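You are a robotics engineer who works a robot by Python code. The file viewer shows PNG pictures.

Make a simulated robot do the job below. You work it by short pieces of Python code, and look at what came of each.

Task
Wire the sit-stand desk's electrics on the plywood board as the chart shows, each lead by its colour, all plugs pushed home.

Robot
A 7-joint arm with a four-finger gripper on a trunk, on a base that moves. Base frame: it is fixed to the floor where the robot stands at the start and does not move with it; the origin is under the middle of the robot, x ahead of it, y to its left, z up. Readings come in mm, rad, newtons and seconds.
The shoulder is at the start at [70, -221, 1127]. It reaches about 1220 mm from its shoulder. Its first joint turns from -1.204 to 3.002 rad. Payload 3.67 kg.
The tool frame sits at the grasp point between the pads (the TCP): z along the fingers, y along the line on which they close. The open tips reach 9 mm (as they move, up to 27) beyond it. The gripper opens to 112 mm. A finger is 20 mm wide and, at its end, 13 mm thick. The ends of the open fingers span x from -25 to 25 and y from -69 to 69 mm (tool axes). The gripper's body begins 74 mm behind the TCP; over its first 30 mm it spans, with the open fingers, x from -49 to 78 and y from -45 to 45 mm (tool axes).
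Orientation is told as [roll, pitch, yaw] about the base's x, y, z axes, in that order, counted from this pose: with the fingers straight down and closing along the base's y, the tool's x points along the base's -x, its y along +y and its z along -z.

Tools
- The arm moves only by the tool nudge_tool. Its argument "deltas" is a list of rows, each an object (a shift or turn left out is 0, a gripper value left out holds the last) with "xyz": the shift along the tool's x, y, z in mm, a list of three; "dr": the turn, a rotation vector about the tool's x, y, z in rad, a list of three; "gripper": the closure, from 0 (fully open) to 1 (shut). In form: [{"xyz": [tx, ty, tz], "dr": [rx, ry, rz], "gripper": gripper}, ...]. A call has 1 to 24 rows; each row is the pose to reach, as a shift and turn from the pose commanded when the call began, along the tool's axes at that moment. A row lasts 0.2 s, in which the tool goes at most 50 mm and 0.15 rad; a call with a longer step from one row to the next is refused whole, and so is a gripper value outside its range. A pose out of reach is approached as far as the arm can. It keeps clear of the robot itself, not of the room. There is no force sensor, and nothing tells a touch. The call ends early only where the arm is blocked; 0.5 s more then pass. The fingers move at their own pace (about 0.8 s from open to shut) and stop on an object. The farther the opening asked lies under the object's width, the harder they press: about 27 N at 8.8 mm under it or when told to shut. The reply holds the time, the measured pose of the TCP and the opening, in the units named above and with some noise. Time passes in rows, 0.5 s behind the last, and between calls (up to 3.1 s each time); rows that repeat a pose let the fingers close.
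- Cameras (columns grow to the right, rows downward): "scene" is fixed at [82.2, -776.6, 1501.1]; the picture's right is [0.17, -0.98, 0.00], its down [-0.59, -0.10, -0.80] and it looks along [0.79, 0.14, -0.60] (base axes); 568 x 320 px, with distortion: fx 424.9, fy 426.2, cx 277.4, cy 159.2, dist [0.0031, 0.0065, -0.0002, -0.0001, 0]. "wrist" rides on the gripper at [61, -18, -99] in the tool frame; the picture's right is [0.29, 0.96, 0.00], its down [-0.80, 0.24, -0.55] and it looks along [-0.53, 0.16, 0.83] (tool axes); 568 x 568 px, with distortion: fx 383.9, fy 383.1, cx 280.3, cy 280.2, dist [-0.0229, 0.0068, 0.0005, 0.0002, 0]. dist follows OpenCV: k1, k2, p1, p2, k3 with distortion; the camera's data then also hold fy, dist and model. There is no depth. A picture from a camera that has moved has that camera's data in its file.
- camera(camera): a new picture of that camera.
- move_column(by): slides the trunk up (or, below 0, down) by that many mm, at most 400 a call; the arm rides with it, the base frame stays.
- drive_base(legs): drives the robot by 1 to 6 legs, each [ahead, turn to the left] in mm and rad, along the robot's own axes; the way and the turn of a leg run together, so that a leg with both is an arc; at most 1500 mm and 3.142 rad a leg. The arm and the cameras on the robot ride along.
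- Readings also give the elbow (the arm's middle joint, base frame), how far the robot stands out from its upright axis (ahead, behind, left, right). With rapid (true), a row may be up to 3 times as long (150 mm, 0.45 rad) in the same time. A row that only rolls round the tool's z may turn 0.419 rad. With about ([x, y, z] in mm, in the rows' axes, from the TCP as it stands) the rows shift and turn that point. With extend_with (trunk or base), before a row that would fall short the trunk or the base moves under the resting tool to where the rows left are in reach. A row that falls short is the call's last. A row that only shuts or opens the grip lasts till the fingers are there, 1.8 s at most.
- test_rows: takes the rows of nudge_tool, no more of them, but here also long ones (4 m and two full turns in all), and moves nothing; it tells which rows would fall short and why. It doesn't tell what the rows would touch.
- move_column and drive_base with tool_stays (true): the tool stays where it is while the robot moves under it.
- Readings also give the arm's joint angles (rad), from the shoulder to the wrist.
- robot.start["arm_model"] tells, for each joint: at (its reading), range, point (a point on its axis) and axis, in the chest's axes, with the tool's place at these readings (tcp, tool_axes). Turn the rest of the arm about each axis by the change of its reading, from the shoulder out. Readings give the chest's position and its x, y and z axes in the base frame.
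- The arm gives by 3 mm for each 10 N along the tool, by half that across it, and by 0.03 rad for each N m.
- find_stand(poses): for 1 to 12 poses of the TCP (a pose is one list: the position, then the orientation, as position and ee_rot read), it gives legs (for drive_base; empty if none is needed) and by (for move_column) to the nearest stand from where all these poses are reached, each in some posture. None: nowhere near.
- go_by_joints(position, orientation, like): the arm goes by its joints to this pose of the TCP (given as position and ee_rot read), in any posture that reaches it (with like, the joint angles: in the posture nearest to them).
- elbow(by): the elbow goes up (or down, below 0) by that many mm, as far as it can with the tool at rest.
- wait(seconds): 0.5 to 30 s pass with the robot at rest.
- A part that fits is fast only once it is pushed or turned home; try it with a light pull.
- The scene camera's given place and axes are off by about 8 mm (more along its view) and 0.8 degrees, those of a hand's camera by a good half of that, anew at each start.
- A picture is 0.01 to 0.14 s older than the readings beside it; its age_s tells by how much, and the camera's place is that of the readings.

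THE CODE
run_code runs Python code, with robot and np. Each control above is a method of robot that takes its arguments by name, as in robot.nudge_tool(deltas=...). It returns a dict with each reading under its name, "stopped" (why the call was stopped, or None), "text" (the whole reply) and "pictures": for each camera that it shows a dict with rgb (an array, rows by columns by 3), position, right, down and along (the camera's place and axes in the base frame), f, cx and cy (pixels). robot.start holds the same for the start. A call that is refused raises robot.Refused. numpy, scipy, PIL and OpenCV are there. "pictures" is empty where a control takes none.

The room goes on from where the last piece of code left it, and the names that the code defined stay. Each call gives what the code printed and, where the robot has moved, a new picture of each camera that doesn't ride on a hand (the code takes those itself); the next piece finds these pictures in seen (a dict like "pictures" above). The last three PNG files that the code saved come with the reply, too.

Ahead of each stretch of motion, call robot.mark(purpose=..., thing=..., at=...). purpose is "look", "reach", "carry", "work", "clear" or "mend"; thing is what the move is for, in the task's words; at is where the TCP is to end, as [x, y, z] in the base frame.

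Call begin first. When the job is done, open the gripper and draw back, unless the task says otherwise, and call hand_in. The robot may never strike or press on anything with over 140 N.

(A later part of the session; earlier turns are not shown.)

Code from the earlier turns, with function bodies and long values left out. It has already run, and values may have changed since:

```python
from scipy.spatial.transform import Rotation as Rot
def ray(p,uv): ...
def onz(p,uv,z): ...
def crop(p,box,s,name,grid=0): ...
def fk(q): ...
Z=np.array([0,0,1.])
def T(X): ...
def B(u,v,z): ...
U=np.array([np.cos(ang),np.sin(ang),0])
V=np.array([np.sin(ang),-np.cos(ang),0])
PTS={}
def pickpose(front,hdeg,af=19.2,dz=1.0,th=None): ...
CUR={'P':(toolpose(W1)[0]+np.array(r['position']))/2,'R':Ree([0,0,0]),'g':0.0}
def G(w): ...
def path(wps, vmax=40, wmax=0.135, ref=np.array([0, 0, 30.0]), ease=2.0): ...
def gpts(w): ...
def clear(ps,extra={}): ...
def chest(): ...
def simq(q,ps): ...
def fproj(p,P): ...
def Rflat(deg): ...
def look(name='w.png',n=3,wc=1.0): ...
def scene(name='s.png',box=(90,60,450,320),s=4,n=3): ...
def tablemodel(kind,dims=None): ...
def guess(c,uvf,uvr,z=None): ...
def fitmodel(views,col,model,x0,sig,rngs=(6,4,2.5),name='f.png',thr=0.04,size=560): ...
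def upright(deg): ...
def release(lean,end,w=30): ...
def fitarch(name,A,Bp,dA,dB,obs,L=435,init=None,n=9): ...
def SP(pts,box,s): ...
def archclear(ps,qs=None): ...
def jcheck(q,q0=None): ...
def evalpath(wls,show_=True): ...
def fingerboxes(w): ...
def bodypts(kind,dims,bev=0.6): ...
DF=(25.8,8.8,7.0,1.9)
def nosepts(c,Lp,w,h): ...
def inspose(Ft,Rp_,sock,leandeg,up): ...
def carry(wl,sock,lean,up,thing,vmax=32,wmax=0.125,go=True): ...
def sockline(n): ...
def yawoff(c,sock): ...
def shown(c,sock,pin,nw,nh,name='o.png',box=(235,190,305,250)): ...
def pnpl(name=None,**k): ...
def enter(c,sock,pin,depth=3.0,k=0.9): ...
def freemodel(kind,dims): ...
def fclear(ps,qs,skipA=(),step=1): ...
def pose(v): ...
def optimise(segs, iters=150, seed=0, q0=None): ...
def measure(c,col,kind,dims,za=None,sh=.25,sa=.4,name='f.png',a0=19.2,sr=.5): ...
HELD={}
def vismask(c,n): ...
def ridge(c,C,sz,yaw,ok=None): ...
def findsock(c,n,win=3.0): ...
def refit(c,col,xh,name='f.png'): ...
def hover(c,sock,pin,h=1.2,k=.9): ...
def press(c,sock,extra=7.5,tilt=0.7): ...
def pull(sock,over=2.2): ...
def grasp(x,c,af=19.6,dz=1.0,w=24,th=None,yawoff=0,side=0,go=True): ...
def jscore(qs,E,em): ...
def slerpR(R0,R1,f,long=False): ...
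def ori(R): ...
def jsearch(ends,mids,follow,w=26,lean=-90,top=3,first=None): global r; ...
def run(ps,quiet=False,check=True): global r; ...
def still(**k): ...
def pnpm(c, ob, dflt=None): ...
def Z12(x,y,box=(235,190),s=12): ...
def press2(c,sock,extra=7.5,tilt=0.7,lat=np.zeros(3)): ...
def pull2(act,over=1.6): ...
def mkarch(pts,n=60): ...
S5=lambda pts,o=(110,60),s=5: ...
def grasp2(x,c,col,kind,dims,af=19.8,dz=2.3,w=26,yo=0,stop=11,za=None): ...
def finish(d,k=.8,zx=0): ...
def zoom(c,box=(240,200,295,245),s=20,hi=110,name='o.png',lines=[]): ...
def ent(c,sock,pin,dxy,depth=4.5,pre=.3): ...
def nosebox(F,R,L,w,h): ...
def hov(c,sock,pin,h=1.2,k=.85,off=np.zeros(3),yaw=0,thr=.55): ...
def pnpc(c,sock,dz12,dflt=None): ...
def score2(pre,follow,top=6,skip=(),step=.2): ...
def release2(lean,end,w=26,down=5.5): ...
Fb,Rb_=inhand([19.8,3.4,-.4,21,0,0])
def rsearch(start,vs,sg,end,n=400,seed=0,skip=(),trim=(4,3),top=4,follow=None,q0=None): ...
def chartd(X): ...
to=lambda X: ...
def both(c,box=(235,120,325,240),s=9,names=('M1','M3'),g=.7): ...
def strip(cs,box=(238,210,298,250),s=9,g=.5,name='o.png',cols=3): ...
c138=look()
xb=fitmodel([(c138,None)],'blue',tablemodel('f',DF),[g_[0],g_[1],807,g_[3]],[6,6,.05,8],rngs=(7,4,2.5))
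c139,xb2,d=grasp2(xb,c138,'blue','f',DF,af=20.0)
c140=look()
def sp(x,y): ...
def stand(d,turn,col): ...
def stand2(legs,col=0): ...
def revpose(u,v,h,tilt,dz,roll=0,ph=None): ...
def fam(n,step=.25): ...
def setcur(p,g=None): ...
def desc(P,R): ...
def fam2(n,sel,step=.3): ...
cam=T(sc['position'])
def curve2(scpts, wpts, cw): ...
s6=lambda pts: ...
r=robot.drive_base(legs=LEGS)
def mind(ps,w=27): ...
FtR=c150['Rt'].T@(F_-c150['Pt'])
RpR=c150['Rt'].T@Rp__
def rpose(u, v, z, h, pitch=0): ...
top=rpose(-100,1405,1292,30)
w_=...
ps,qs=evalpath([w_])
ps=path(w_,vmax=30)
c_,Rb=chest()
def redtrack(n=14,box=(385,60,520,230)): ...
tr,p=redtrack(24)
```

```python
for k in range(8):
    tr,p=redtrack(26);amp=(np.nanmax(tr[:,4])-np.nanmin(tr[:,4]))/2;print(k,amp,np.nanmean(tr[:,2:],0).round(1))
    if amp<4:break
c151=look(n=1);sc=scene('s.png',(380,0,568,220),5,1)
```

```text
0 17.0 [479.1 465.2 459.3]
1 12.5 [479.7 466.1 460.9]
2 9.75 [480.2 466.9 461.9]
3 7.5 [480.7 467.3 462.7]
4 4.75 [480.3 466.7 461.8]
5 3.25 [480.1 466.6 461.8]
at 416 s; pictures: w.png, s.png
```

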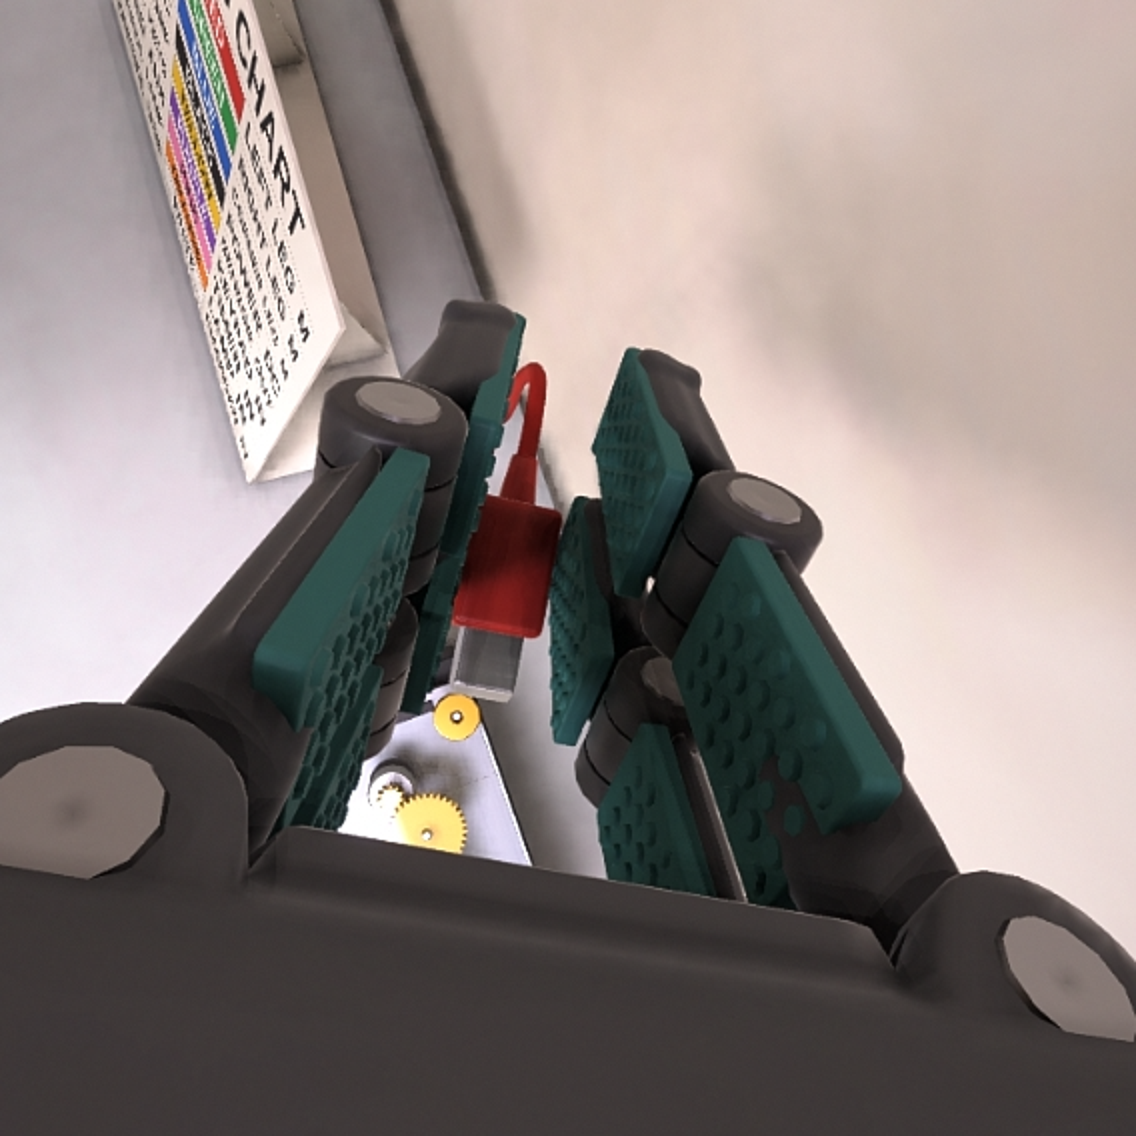

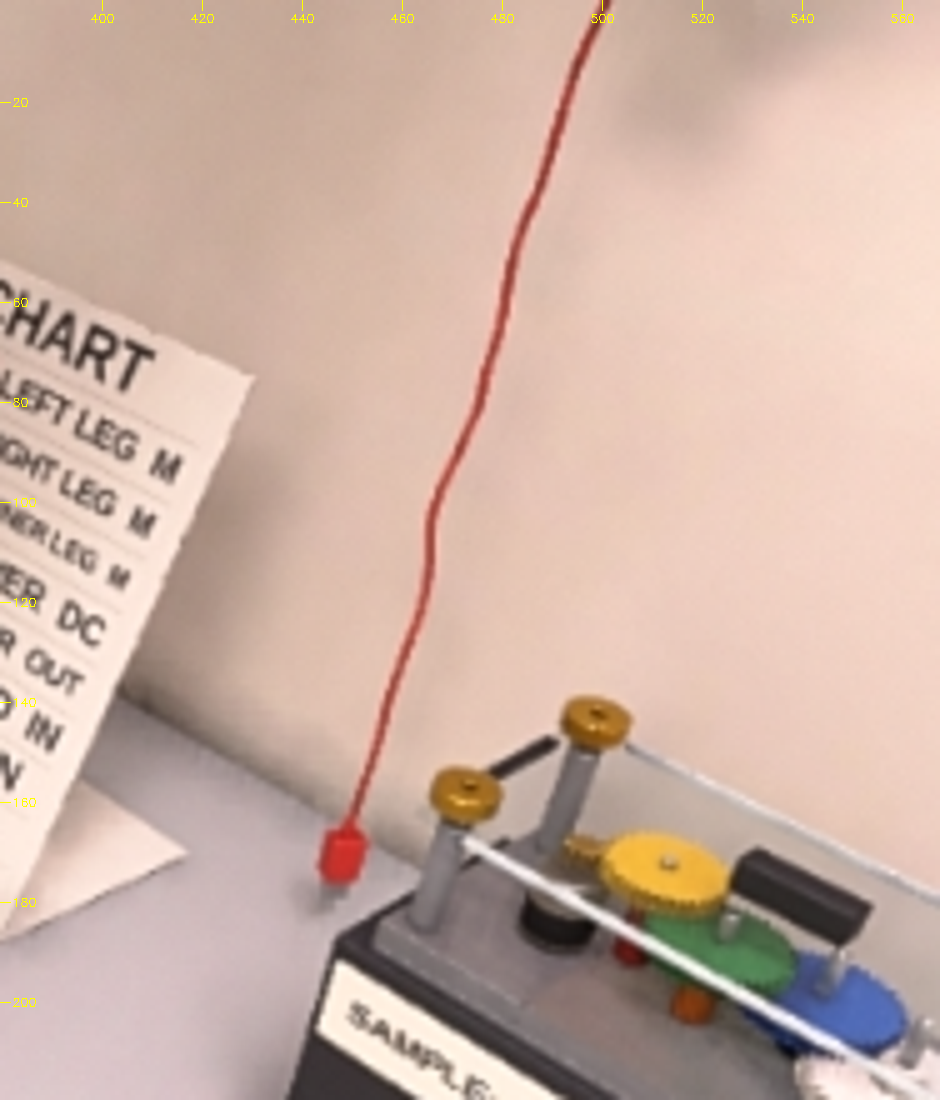

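```python
Fw=c151['Pt']+c151['Rt']@FtR;ax_=-(c151['Rt']@RpR[:,0]);print(T(Fw),T(ax_))
n_=np.cross(ax_,Z);n_/=np.linalg.norm(n_)
for nm,uv in[('nose',(446.3,178.5)),('front',(447.3,175.3)),('rear',(448.6,165.5)),('c125',(461.8,125)),('c100',(466.6,100)),('c60',(480.1,60)),('c0',(499.5,0))]:
    o,d_=ray(sc,uv);X=o+d_*((Fw-o)@n_)/(d_@n_);print(nm,T(X).round(),'out',round((X-Fw)@ax_))
# shadow/contact check
crop(sc,(432,155,462,190),24,'s.png')
```

```text
[ -99.313 1404.684 1291.552] [ 0.871  0.491 -0.006]
nose [ -43. 1436.  824.] out 67
front [ -43. 1436.  835.] out 67
rear [ -38. 1439.  861.] out 73
c125 [ -43. 1436.  982.] out 66
c100 [ -35. 1441. 1041.] out 75
c60 [ -41. 1437. 1139.] out 68
c0 [ -47. 1434. 1262.] out 61
at 416 s; pictures: s.png
```

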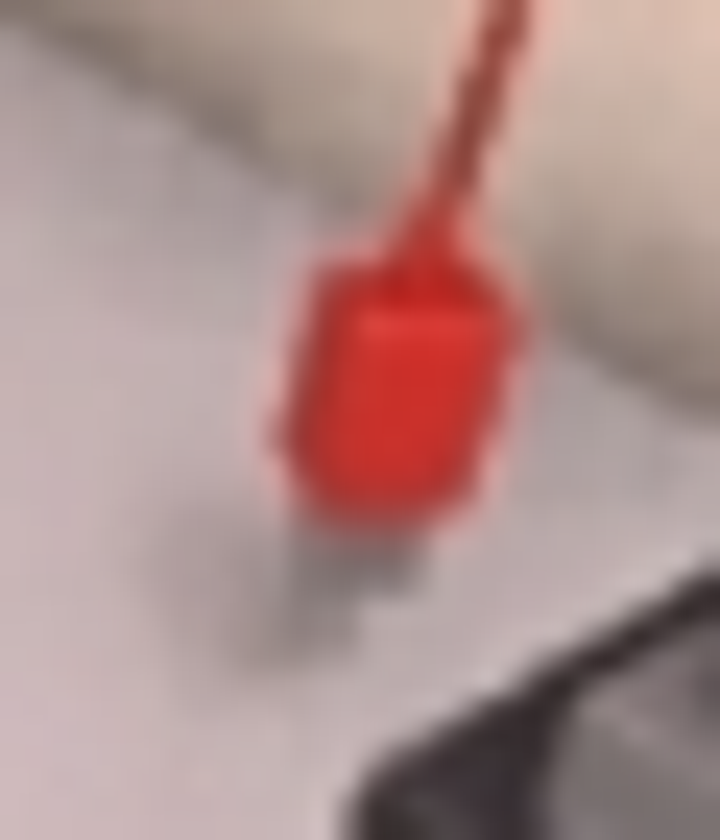

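```python
from scipy.interpolate import CubicSpline,make_interp_spline,BSpline as BS_
def bez(ctrl,n=400):
    ctrl=np.array(ctrl,float);k=3;t=np.r_[np.zeros(k),np.linspace(0,1,len(ctrl)-k+1),np.ones(k)];return BS_(t,ctrl,k)(np.linspace(0,1,n))
def trap(n,e1,e2):
    tt=np.linspace(0,n,2001);v=np.minimum(1,np.minimum(tt/e1,(n-tt)/e2));x=np.r_[0,np.cumsum((v[1:]+v[:-1])/2)];return np.interp(np.arange(1,n+1),tt,x/x[-1])
F0=T(CUR['P']+CUR['R']@FtR);H0=F0[:2]+68*np.array([np.cos(np.radians(30)),np.sin(np.radians(30))])
Cv=bez([[*H0,F0[2],30],[H0[0],1330,1294,27],[H0[0],1190,1294,19],[130,1180,1294,9],[400,1175,1294,-2],[553,1175,1283,-6]])
s=np.r_[0,np.cumsum(np.linalg.norm(np.diff(Cv[:,:3],axis=0),axis=1))];print(s[-1])
pts=np.array([np.interp(trap(24,6.2,6.2)*s[-1],s,Cv[:,i]) for i in range(4)]).T
psA=[(*rpose(p[0]-68*np.cos(np.radians(p[3])),p[1]-68*np.sin(np.radians(p[3])),p[2],p[3]),1.0) for p in pts]
print(pts[::2].round(),max(np.linalg.norm(a[0]-b[0]) for a,b in zip(psA,psA[1:])))
print('chart corner',np.linalg.norm(Cv[:,:2]-[50,1297],axis=1).min())
lay=bez([[485.4,1182,1283],[440,1187,1250],[330,1200,1180],[190,1218,1075],[80,1232,930],[42,1237,850],[38,1238,808.5]])
s2=np.r_[0,np.cumsum(np.linalg.norm(np.diff(lay,axis=0),axis=1))];p2=np.array([np.interp(trap(24,3,5)*s2[-1],s2,lay[:,i]) for i in range(3)]).T
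psB=[(*rpose(*p,-6),1.0) for p in p2];print(p2[::2].round(),s2[-1])
qs,E,em=simq(np.array(r['joint angles']),psA+psB);print(jscore(qs,E,em)[1],qs[23].round(2),qs[-1].round(2));clear(psA+psB);archclear(psA+psB,qs);print(np.linalg.norm(E-cam,axis=1).min())
```

```text
797.0179852101209
[[ -41. 1435. 1292.   30.]
 [ -41. 1407. 1293.   29.]
 [ -40. 1349. 1293.   27.]
 [ -31. 1265. 1294.   23.]
 [  22. 1198. 1294.   16.]
 [ 110. 1183. 1294.   11.]
 [ 200. 1180. 1294.    7.]
 [ 289. 1177. 1293.    3.]
 [ 379. 1176. 1292.   -1.]
 [ 463. 1175. 1288.   -3.]
 [ 521. 1175. 1285.   -5.]
 [ 549. 1175. 1283.   -6.]] 44.78744430565348
chart corner 85.98518631265203
[[ 481. 1182. 1280.]
 [ 444. 1187. 1254.]
 [ 389. 1193. 1217.]
 [ 333. 1200. 1179.]
 [ 279. 1207. 1140.]
 [ 227. 1213. 1098.]
 [ 179. 1219. 1052.]
 [ 136. 1225. 1001.]
 [  97. 1230.  946.]
 [  63. 1234.  888.]
 [  43. 1237.  838.]
 [  38. 1238.  812.]] 672.3728987137268
(np.float64(0.15), np.float64(0.7), np.float64(0.1), np.float64(-156.0), np.float64(147.0), np.float64(1431.0)) [ 2.49 -0.13  0.19  1.46  0.82 -0.86  1.53] [ 1.88  0.52  0.08  1.45  0.7  -0.7   0.74]
rows 48 clear {'table': (6.5, 47), 'posts': (25.0, 47)}
arches {}
450.41954905955777
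at 416 s; pictures: none, as the robot has not moved
```

```python
robot.mark(purpose='carry',thing='red lead to the free table in front of the chart',at=psB[-1][0].round().tolist())
run(psA)
c152=look(n=1);sc=scene('s.png',(150,0,400,200),5,1)
```

```text
t 422.0 n 24 uvz [ 502.3 1176.1 1315. ] err [ 1.2 -4.8 -2.7] [-1. -5.  3.] w 18.6 q [ 2.49 -0.14  0.19  1.46  0.83 -0.86  1.52] elb [ 147.  816. 1711.]
at 423 s; pictures: scene, w.png, s.png
```

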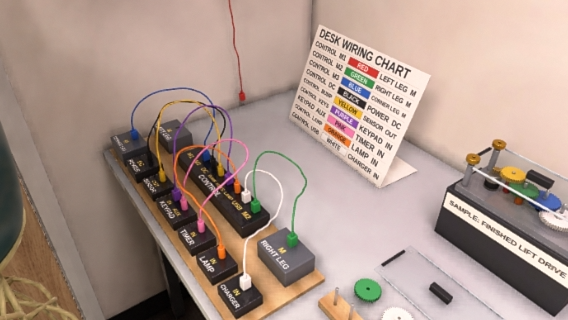

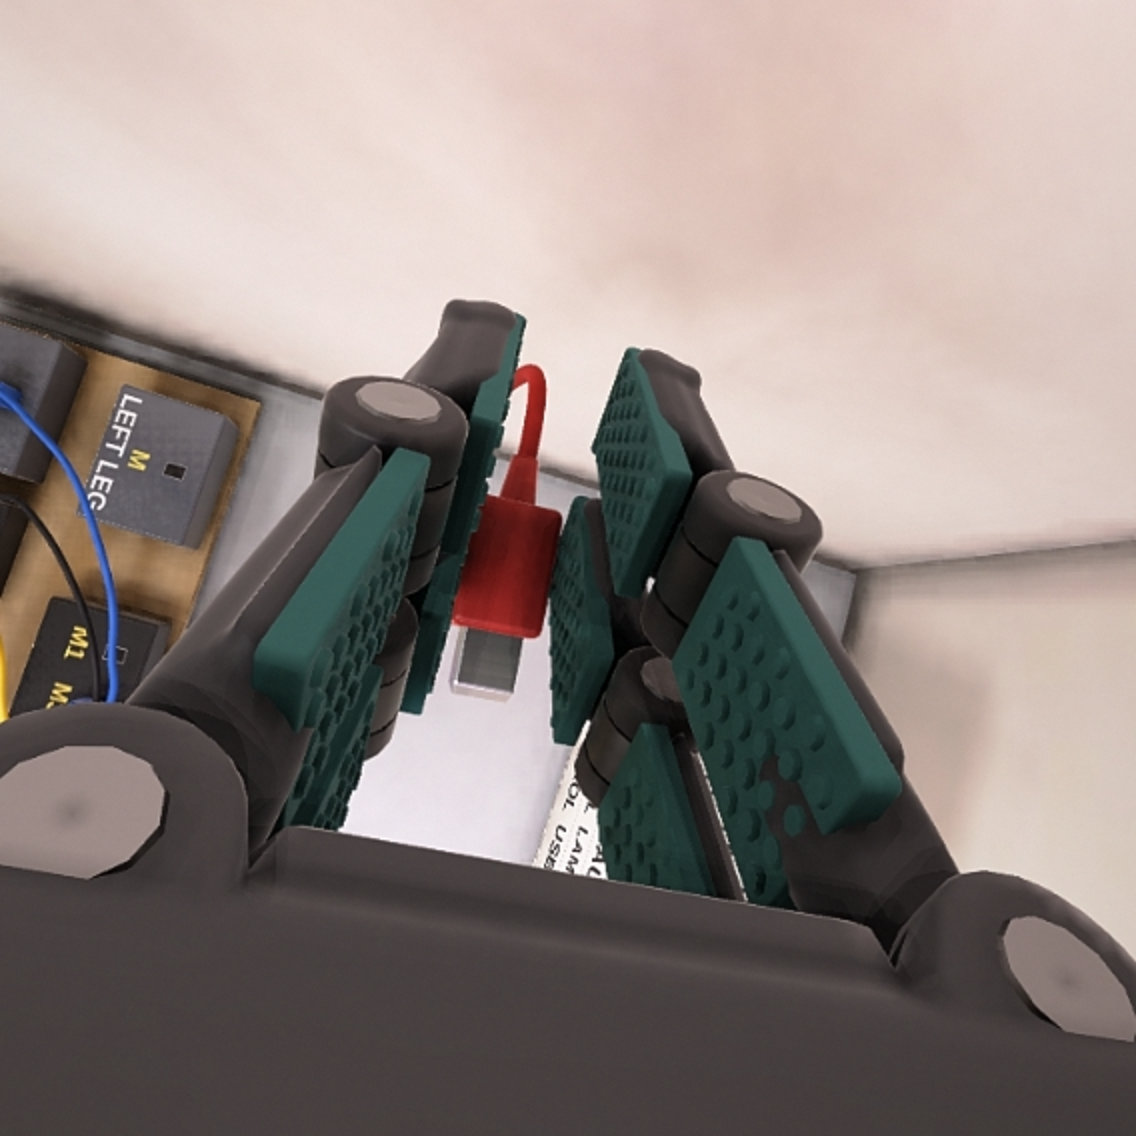

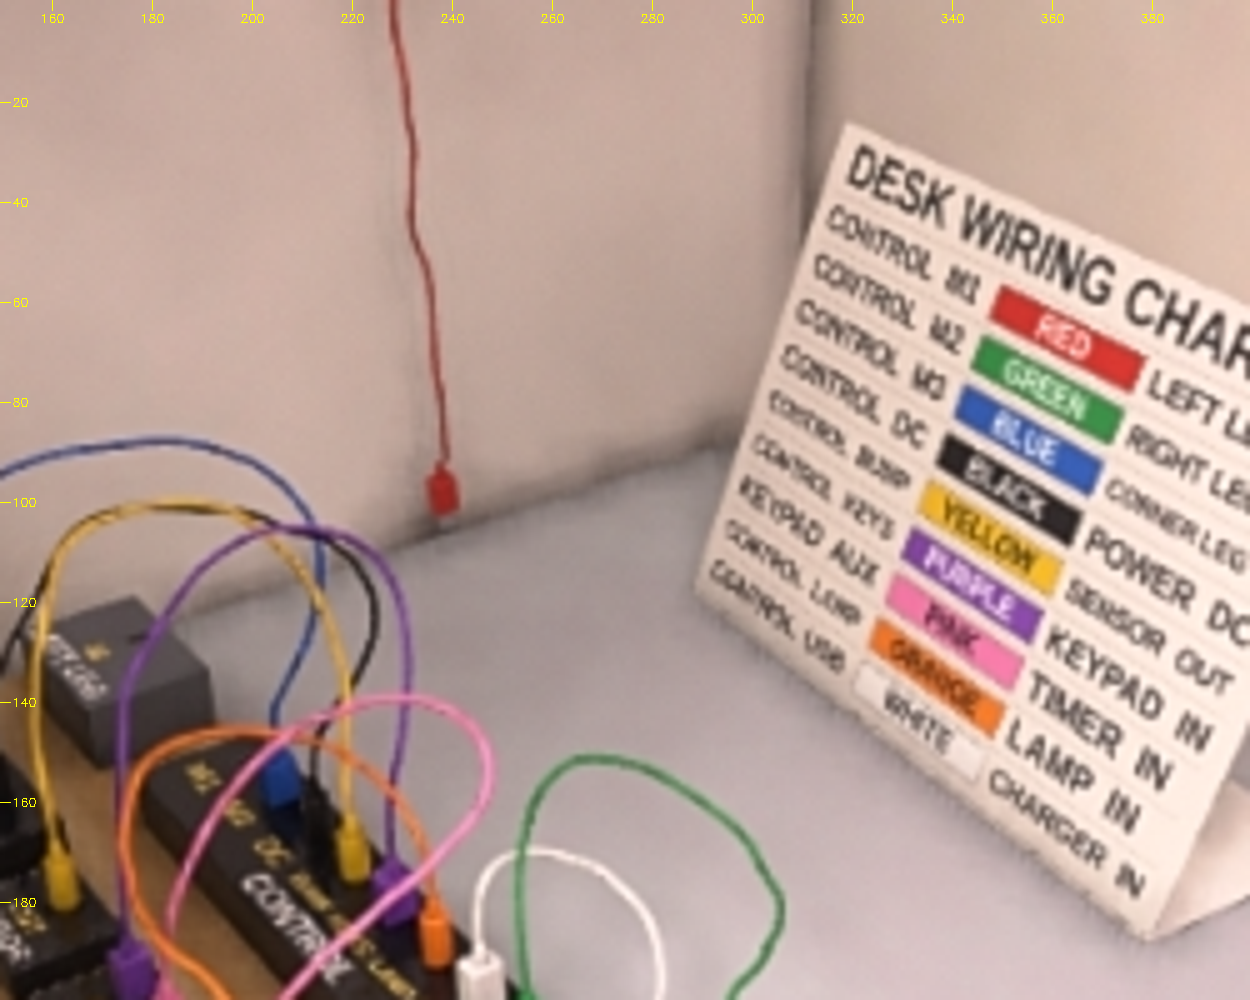

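```python
print(fproj(sc,np.array([B(553,1170,z) for z in(800,812,825)])).round(1))
CUR['P']=CUR['P']+1.0*U-4.3*V-2.2*Z;CUR['R']=Rot.from_rotvec((1*U-5*V+5*Z)/1000).as_matrix()@CUR['R']
F0=T(CUR['P']+CUR['R']@FtR);print(F0)
lay=bez([F0,[452,1183,1248],[345,1198,1175],[200,1217,1070],[85,1232,930],[42,1237,850],[38,1238,809.0]])
s2=np.r_[0,np.cumsum(np.linalg.norm(np.diff(lay,axis=0),axis=1))];p2=np.array([np.interp(trap(24,3,5)*s2[-1],s2,lay[:,i]) for i in range(3)]).T
psB=[(*rpose(*p,-6),1.0) for p in p2];clear(psB)
run(psB)
still();c153=look();sc=scene('s.png',(200,80,420,230),6,4)
```

```text
[[235.4 120.1]
 [235.2 116.9]
 [234.9 113.3]]
[ 486.205 1177.852 1280.878]
rows 24 clear {'table': (7.0, 23), 'posts': (25.2, 23)}
t 431.4 n 24 uvz [  54.  1239.2  842.2] err [ 0.3  2.4 -1.5] [-1. -0.  3.] w 18.6 q [ 1.88  0.51  0.08  1.44  0.71 -0.7   0.73] elb [-138. 1008. 1431.] 
still 3 3.5
at 431 s; pictures: scene, w.png, s.png
```

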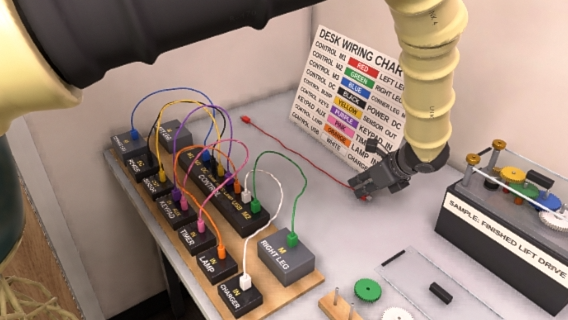

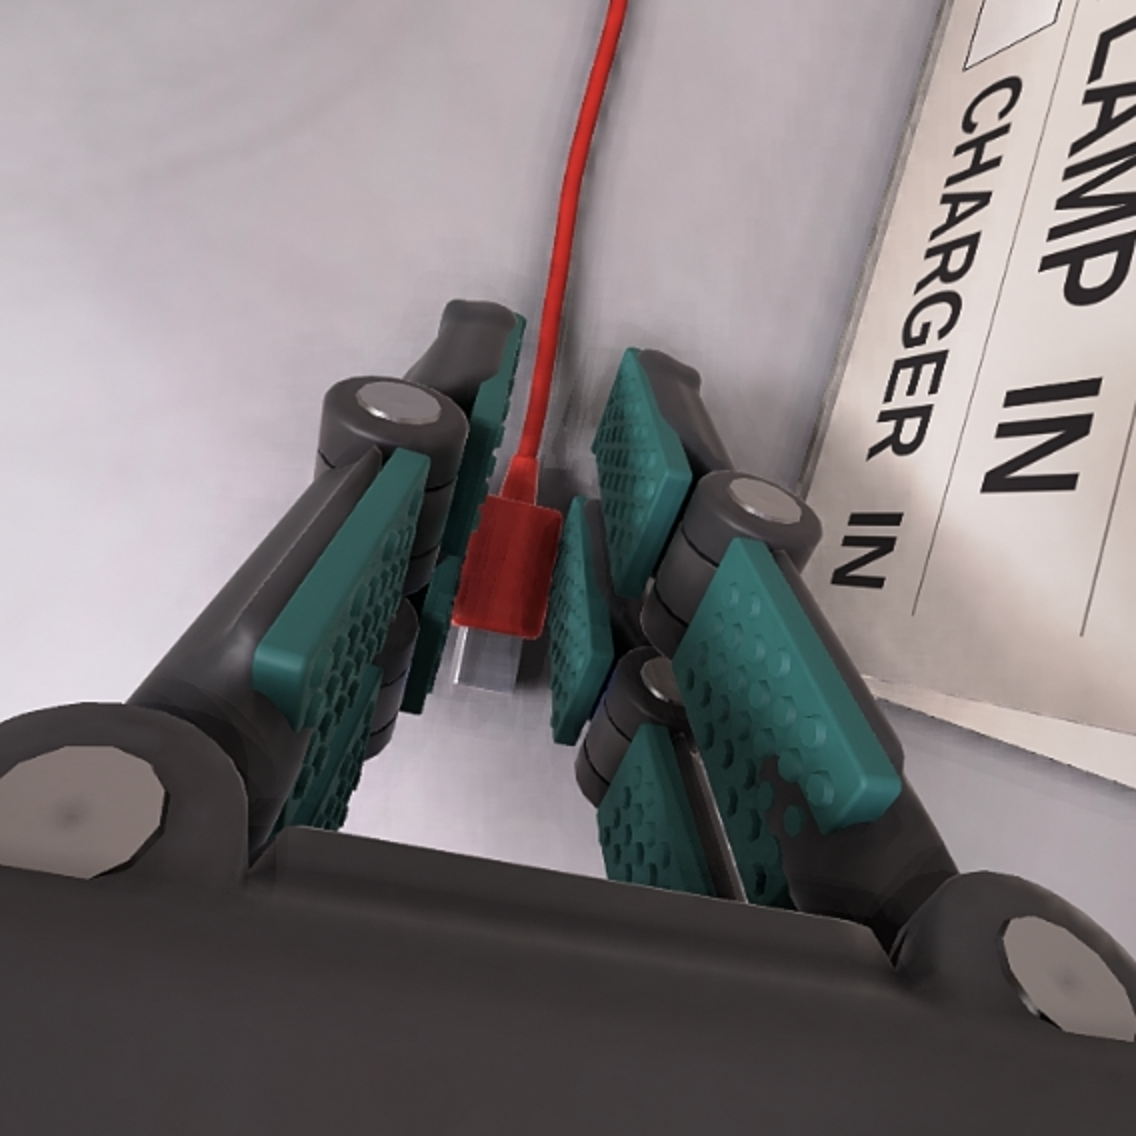

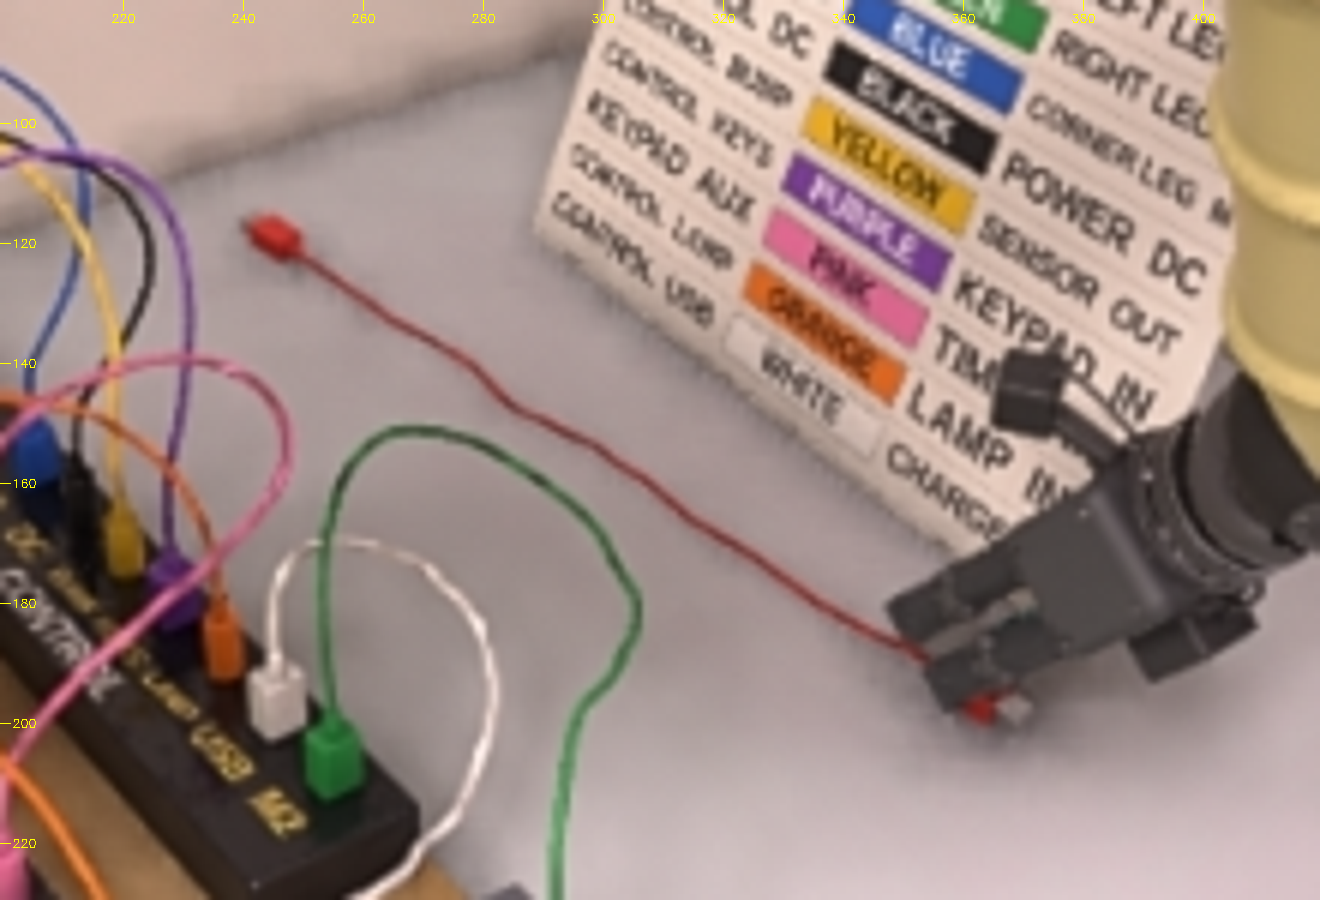

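```python
sc=scene('s.png',(228,105,268,135),26,8)
f_=T(onz(sc,(242.2,117.2),807));b_=T(onz(sc,(248.3,120.2),807));cb=T(onz(sc,(264,133.2),802));print(f_,b_,cb,np.degrees(np.arctan2(*(f_-cb)[1::-1])))
xl=fitmodel([(sc,None)],'red',tablemodel('f',DF),[f_[0],f_[1],807,-6],[6,6,.05,6],rngs=(3,2.5))
```

```text
[ 545.583 1191.392  807.   ] [ 518.301 1197.318  807.   ] [ 432.431 1199.508  802.   ] -4.102856738901413
fit [ 542.1  1192.28  807.     -4.81] n [13] med px 0.14
at 431 s; pictures: s.png, f.png
```

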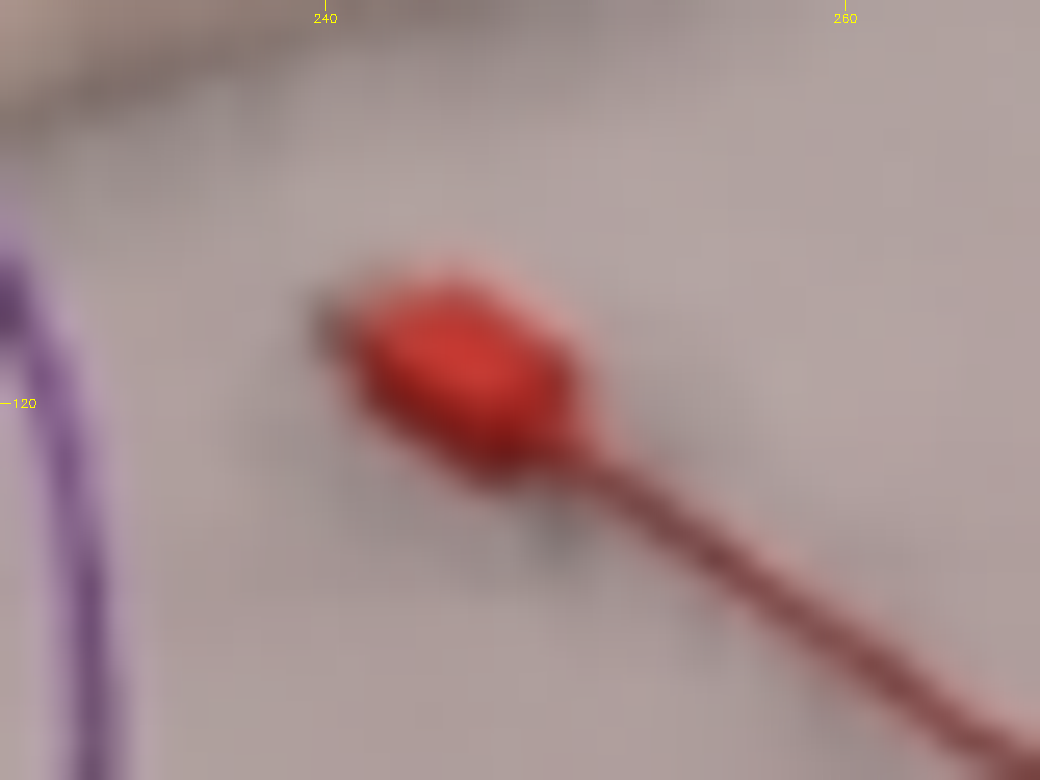

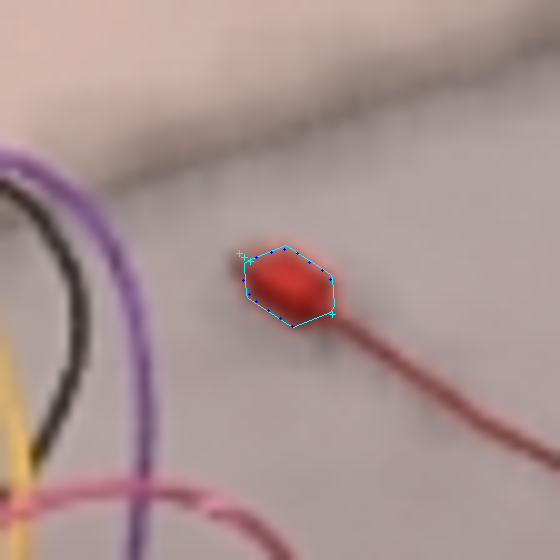

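```python
xl=[544.5,1194.5,807,-5.]
preL=pickpose(B(xl[0],xl[1],0),xl[3],af=19.9,dz=55);gL=pickpose(B(xl[0],xl[1],0),xl[3],af=19.9,dz=2.3)
P0,R0=CUR['P'].copy(),CUR['R'].copy();sv=dict(CUR);CUR['g']=G(26)
w1=[(P0+40*Z+10*U-3*V,R0),pose([250,1210,900,-4,55,0]),preL]
ps1,qs1=evalpath([w1,[gL]]);qg=qs1[-1]
setcur(gL,1.0)
endM=inspose(Fb,Rb_,PTS['M1'],.3,17.5);homeM=inspose(Fb,Rb_,PTS['M1'],.3,-6)
vs=[[505,1185,880,-3,45,0],[440,1130,915,0,5,0],[403,1060,900,0,-17,0]]
sg=[[15,10,12,10,8,10],[15,12,12,12,10,12],[5,8,6,6,4,5]]
o=rsearch([(gL[0]+25*Z-5*U,gL[1])],vs,sg,[endM],n=200,skip=('black','blue','yellow'),trim=(4,4),follow=[[homeM]],q0=qg)
CUR.update(sv)
```

```text
rows 18 clear {'table': (2.3, 17), 'posts': (28.0, 0), 'chart': (39.8, 0)}
arches {}
margins [0.98 0.61 1.91 0.95 1.84 1.29 2.24] j6min 0.64 dq 0.06 err 0.000 elbow u -146.0 35.0 zmin 1268.0 end [ 1.51  0.21  0.65  1.16  1.01 -0.68  0.63]
0.49 [[496.0, 1181.0, 902.0, -3.0, 46.0, -11.0], [435.0, 1141.0, 907.0, 14.0, 9.0, -22.0], [406.0, 1058.0, 892.0, -7.0, -11.0, -6.0]] [0.34, 0.08, 0.18, -10.0, 171.0, 1275.0, 19, 73, 70] [ 1.87 -0.06  0.75  1.65  1.98  1.11  0.1 ] [0.33, 1.09, 0.02, 174.0, 177.0, 1434.0]
0.46 [[496.0, 1174.0, 903.0, -3.0, 46.0, -10.0], [435.0, 1143.0, 907.0, 14.0, 5.0, -23.0], [404.0, 1061.0, 892.0, -7.0, -11.0, -5.0]] [0.34, 0.07, 0.19, -12.0, 173.0, 1276.0, 19, 75, 71] [ 1.87 -0.06  0.74  1.65  1.99  1.1   0.1 ] [0.33, 1.09, 0.02, 176.0, 179.0, 1436.0]
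0.45 [[496.0, 1177.0, 903.0, -3.0, 46.0, -10.0], [435.0, 1141.0, 907.0, 14.0, 10.0, -22.0], [404.0, 1063.0, 892.0, -7.0, -11.0, -5.0]] [0.36, 0.09, 0.21, -15.0, 162.0, 1276.0, 19, 74, 70] [ 1.85 -0.04  0.77  1.65  1.95  1.14  0.12] [0.35, 1.12, 0.02, 165.0, 168.0, 1425.0]
0.4 [[496.0, 1186.0, 895.0, -0.0, 46.0, -11.0], [436.0, 1139.0, 911.0, 12.0, 9.0, -18.0], [410.0, 1058.0, 892.0, -6.0, -9.0, -7.0]] [0.34, 0.04, 0.21, -32.0, 170.0, 1275.0, 18, 91, 82] [ 1.87 -0.06  0.75  1.65  1.98  1.11  0.1 ] [0.33, 1.1, 0.02, 173.0, 176.0, 1433.0]
at 431 s; pictures: none, as the robot has not moved
```

```python
P0,R0=CUR['P'].copy(),CUR['R'].copy();sv=dict(CUR);CUR['g']=G(26)
ps=[(P0,R0,G(26))]+path(w1,vmax=36);CUR.update(sv)
robot.mark(purpose='reach',thing='red lead, left plug',at=gL[0].round().tolist())
run(ps+[ps[-1]])
still();c154=look()
```

```text
t 435.9 n 19 uvz [ 511.1 1201.   889.7] err [2.6 3.4 1.7] [-3.  2.  3.] w 26.6 q [ 1.61  0.23  0.64  1.24  1.03 -0.67  0.64] elb [  28. 1031. 1315.] 
still 0 5.7
at 436 s; pictures: scene, w.png
```

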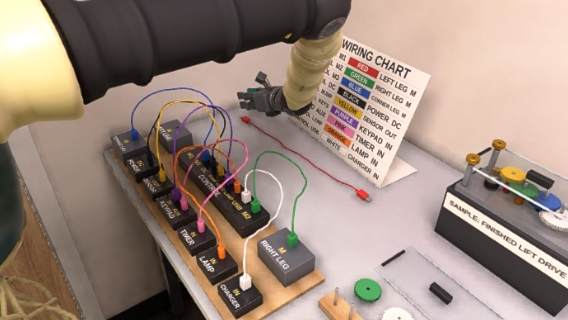

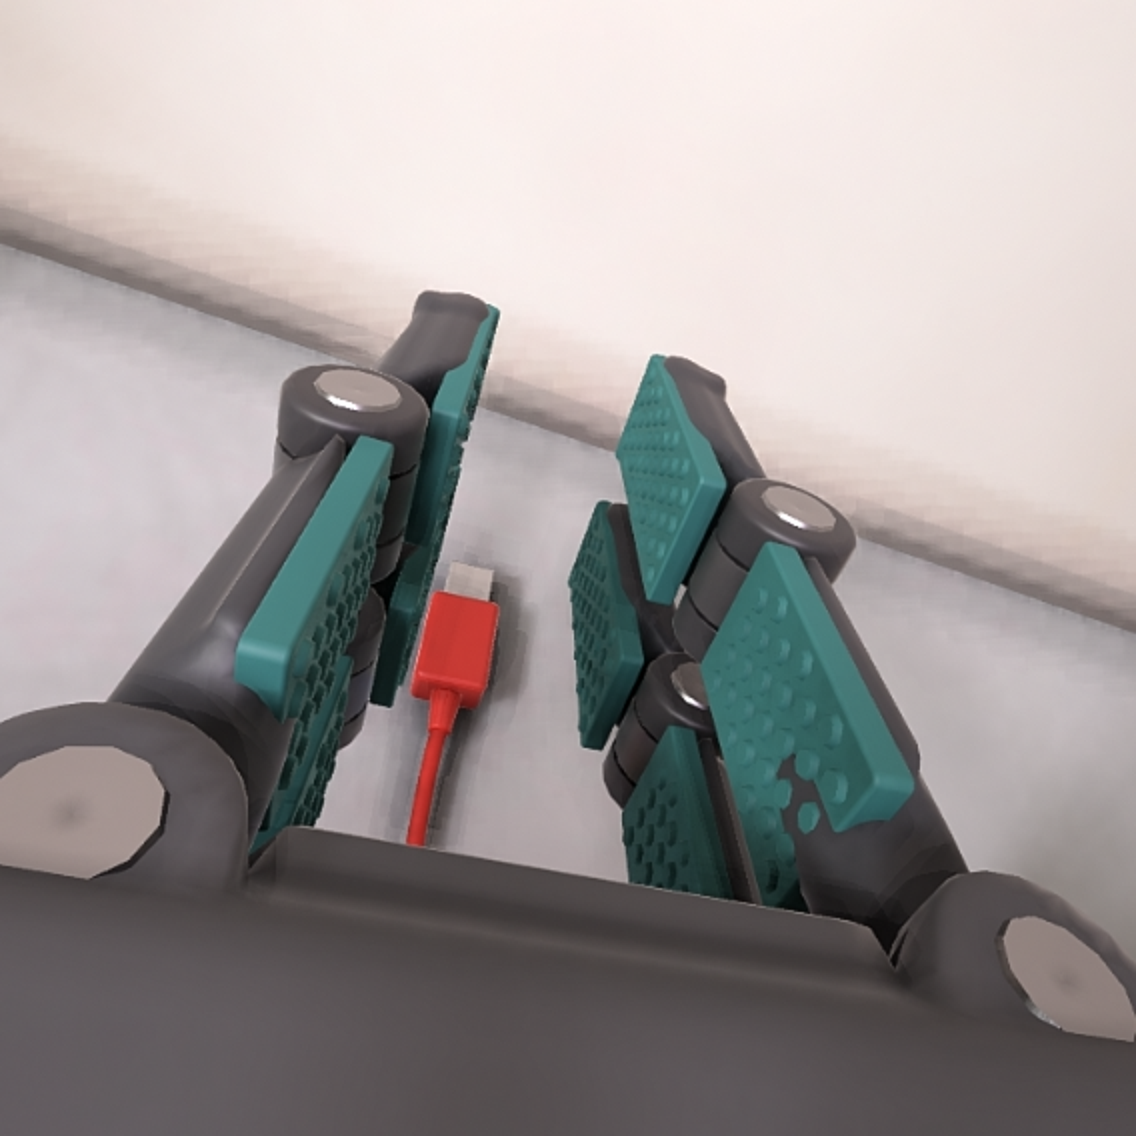

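```python
CUR['P']=CUR['P']+1.5*U+3*V
c154=look(None)
g_=guess(c154,(467,605),(447,692));print(g_)
xl=fitmodel([(c154,None)],'red',tablemodel('f',DF),[g_[0],g_[1],807,g_[3]],[6,6,.05,8],rngs=(7,4,2.5))
fitmodel([(c154,None)],'red',tablemodel('f',DF),xl,[6,6,4,8],rngs=(4,2.5),name=None)
fitmodel([(c138,None)],'blue',tablemodel('f',DF),xb,[6,6,4,8],rngs=(4,2.5),name=None)
assert abs(xl[3]+5)<4
c155,xl2,d=grasp2(xl,c154,'red','f',DF,af=19.9)
fitmodel([(c155,c155['w'])],'red',tablemodel('f',DF),xl2,[6,6,4,8],rngs=(4,2.5),name=None)
fitmodel([(c139,c139['w'])],'blue',tablemodel('f',DF),xb2,[6,6,4,8],rngs=(4,2.5),name=None)
strip([c139,c155],box=(195,230,305,370),s=6,g=.8,cols=2)
```

```text
[np.float64(546.3480103821582), np.float64(1194.2230301888942), 806.5, np.float64(-3.8060454843086853)]
fit [ 545.14 1193.6   806.99   -5.59] n [104] med px 0.16
fit [ 545.96 1193.57  805.54   -5.8 ] n [103] med px 0.17
fit [  38.21 1247.22  807.    136.23] n [101] med px 0.22
rows 5 clear {'table': (13.3, 4)}
t 437.2 n 5 uvz [ 508.5 1195.3  847.7] err [ 0.  -2.2  1.4] [-1.  4.  3.] w 26.6 q [ 1.54  0.22  0.64  1.18  1.02 -0.69  0.62] elb [  34. 1027. 1277.] 
still 5 10.8
fit [ 545.5  1194.84  806.99   -5.68] n [120] med px 0.3
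left to go [  0.89   2.91 -11.55]
fit [ 546.4  1194.89  805.89   -5.42] n [118] med px 0.24
fit [  36.87 1247.68  805.71  135.89] n [119] med px 0.2
at 437 s; pictures: scene, f.png, o.png
```

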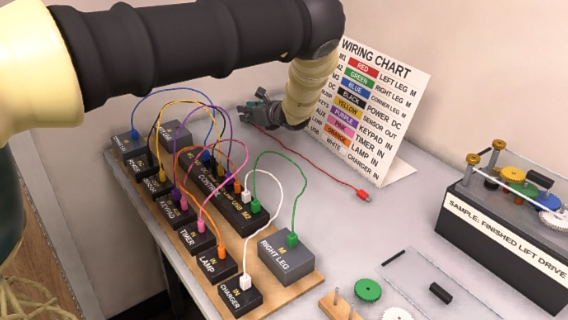

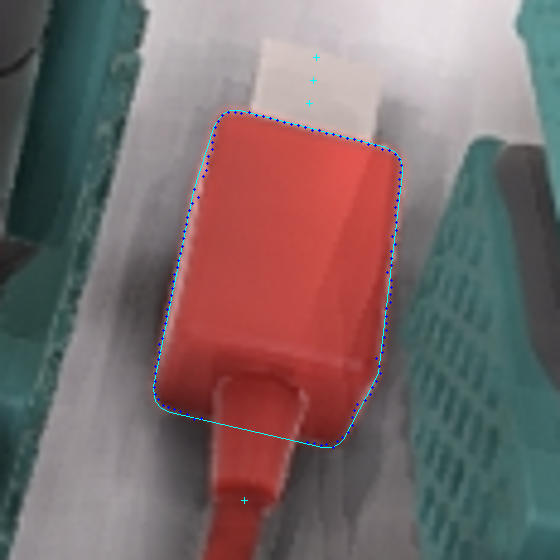

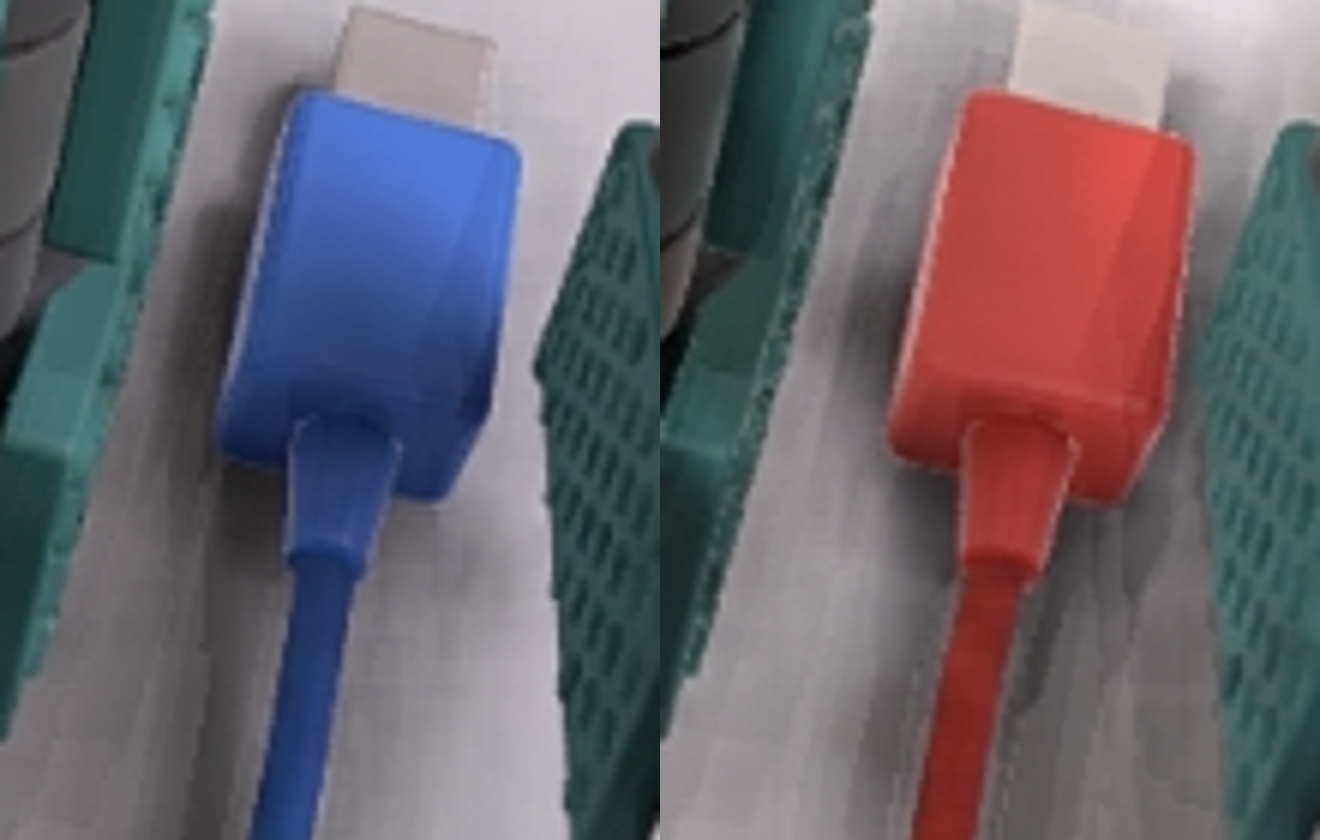

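```python
finish(d,k=.8,zx=0)
still();c156=look()
HELD.update(kind='f',dims=DF,nose=(11,5.9,3.9))
xh=measure(c156,'red','f',DF)
strip([c140,c156],box=(215,200,305,330),s=6,g=.8,cols=2)
```

```text
t 438.8 n 4 uvz [ 509.2 1198.   836.2] err [-0.  -1.8  1.4] [-1.  3.  5.] w 18.0 q [ 1.52  0.2   0.63  1.15  1.01 -0.7   0.63] elb [  41. 1025. 1269.] 
still 2 4.1
prior h,a 4.59 20.85
fit [20.36  4.42 -0.63 20.72 -0.63 -0.08] n [80] med px 0.24
at 439 s; pictures: scene, w.png, f.png, o.png
```

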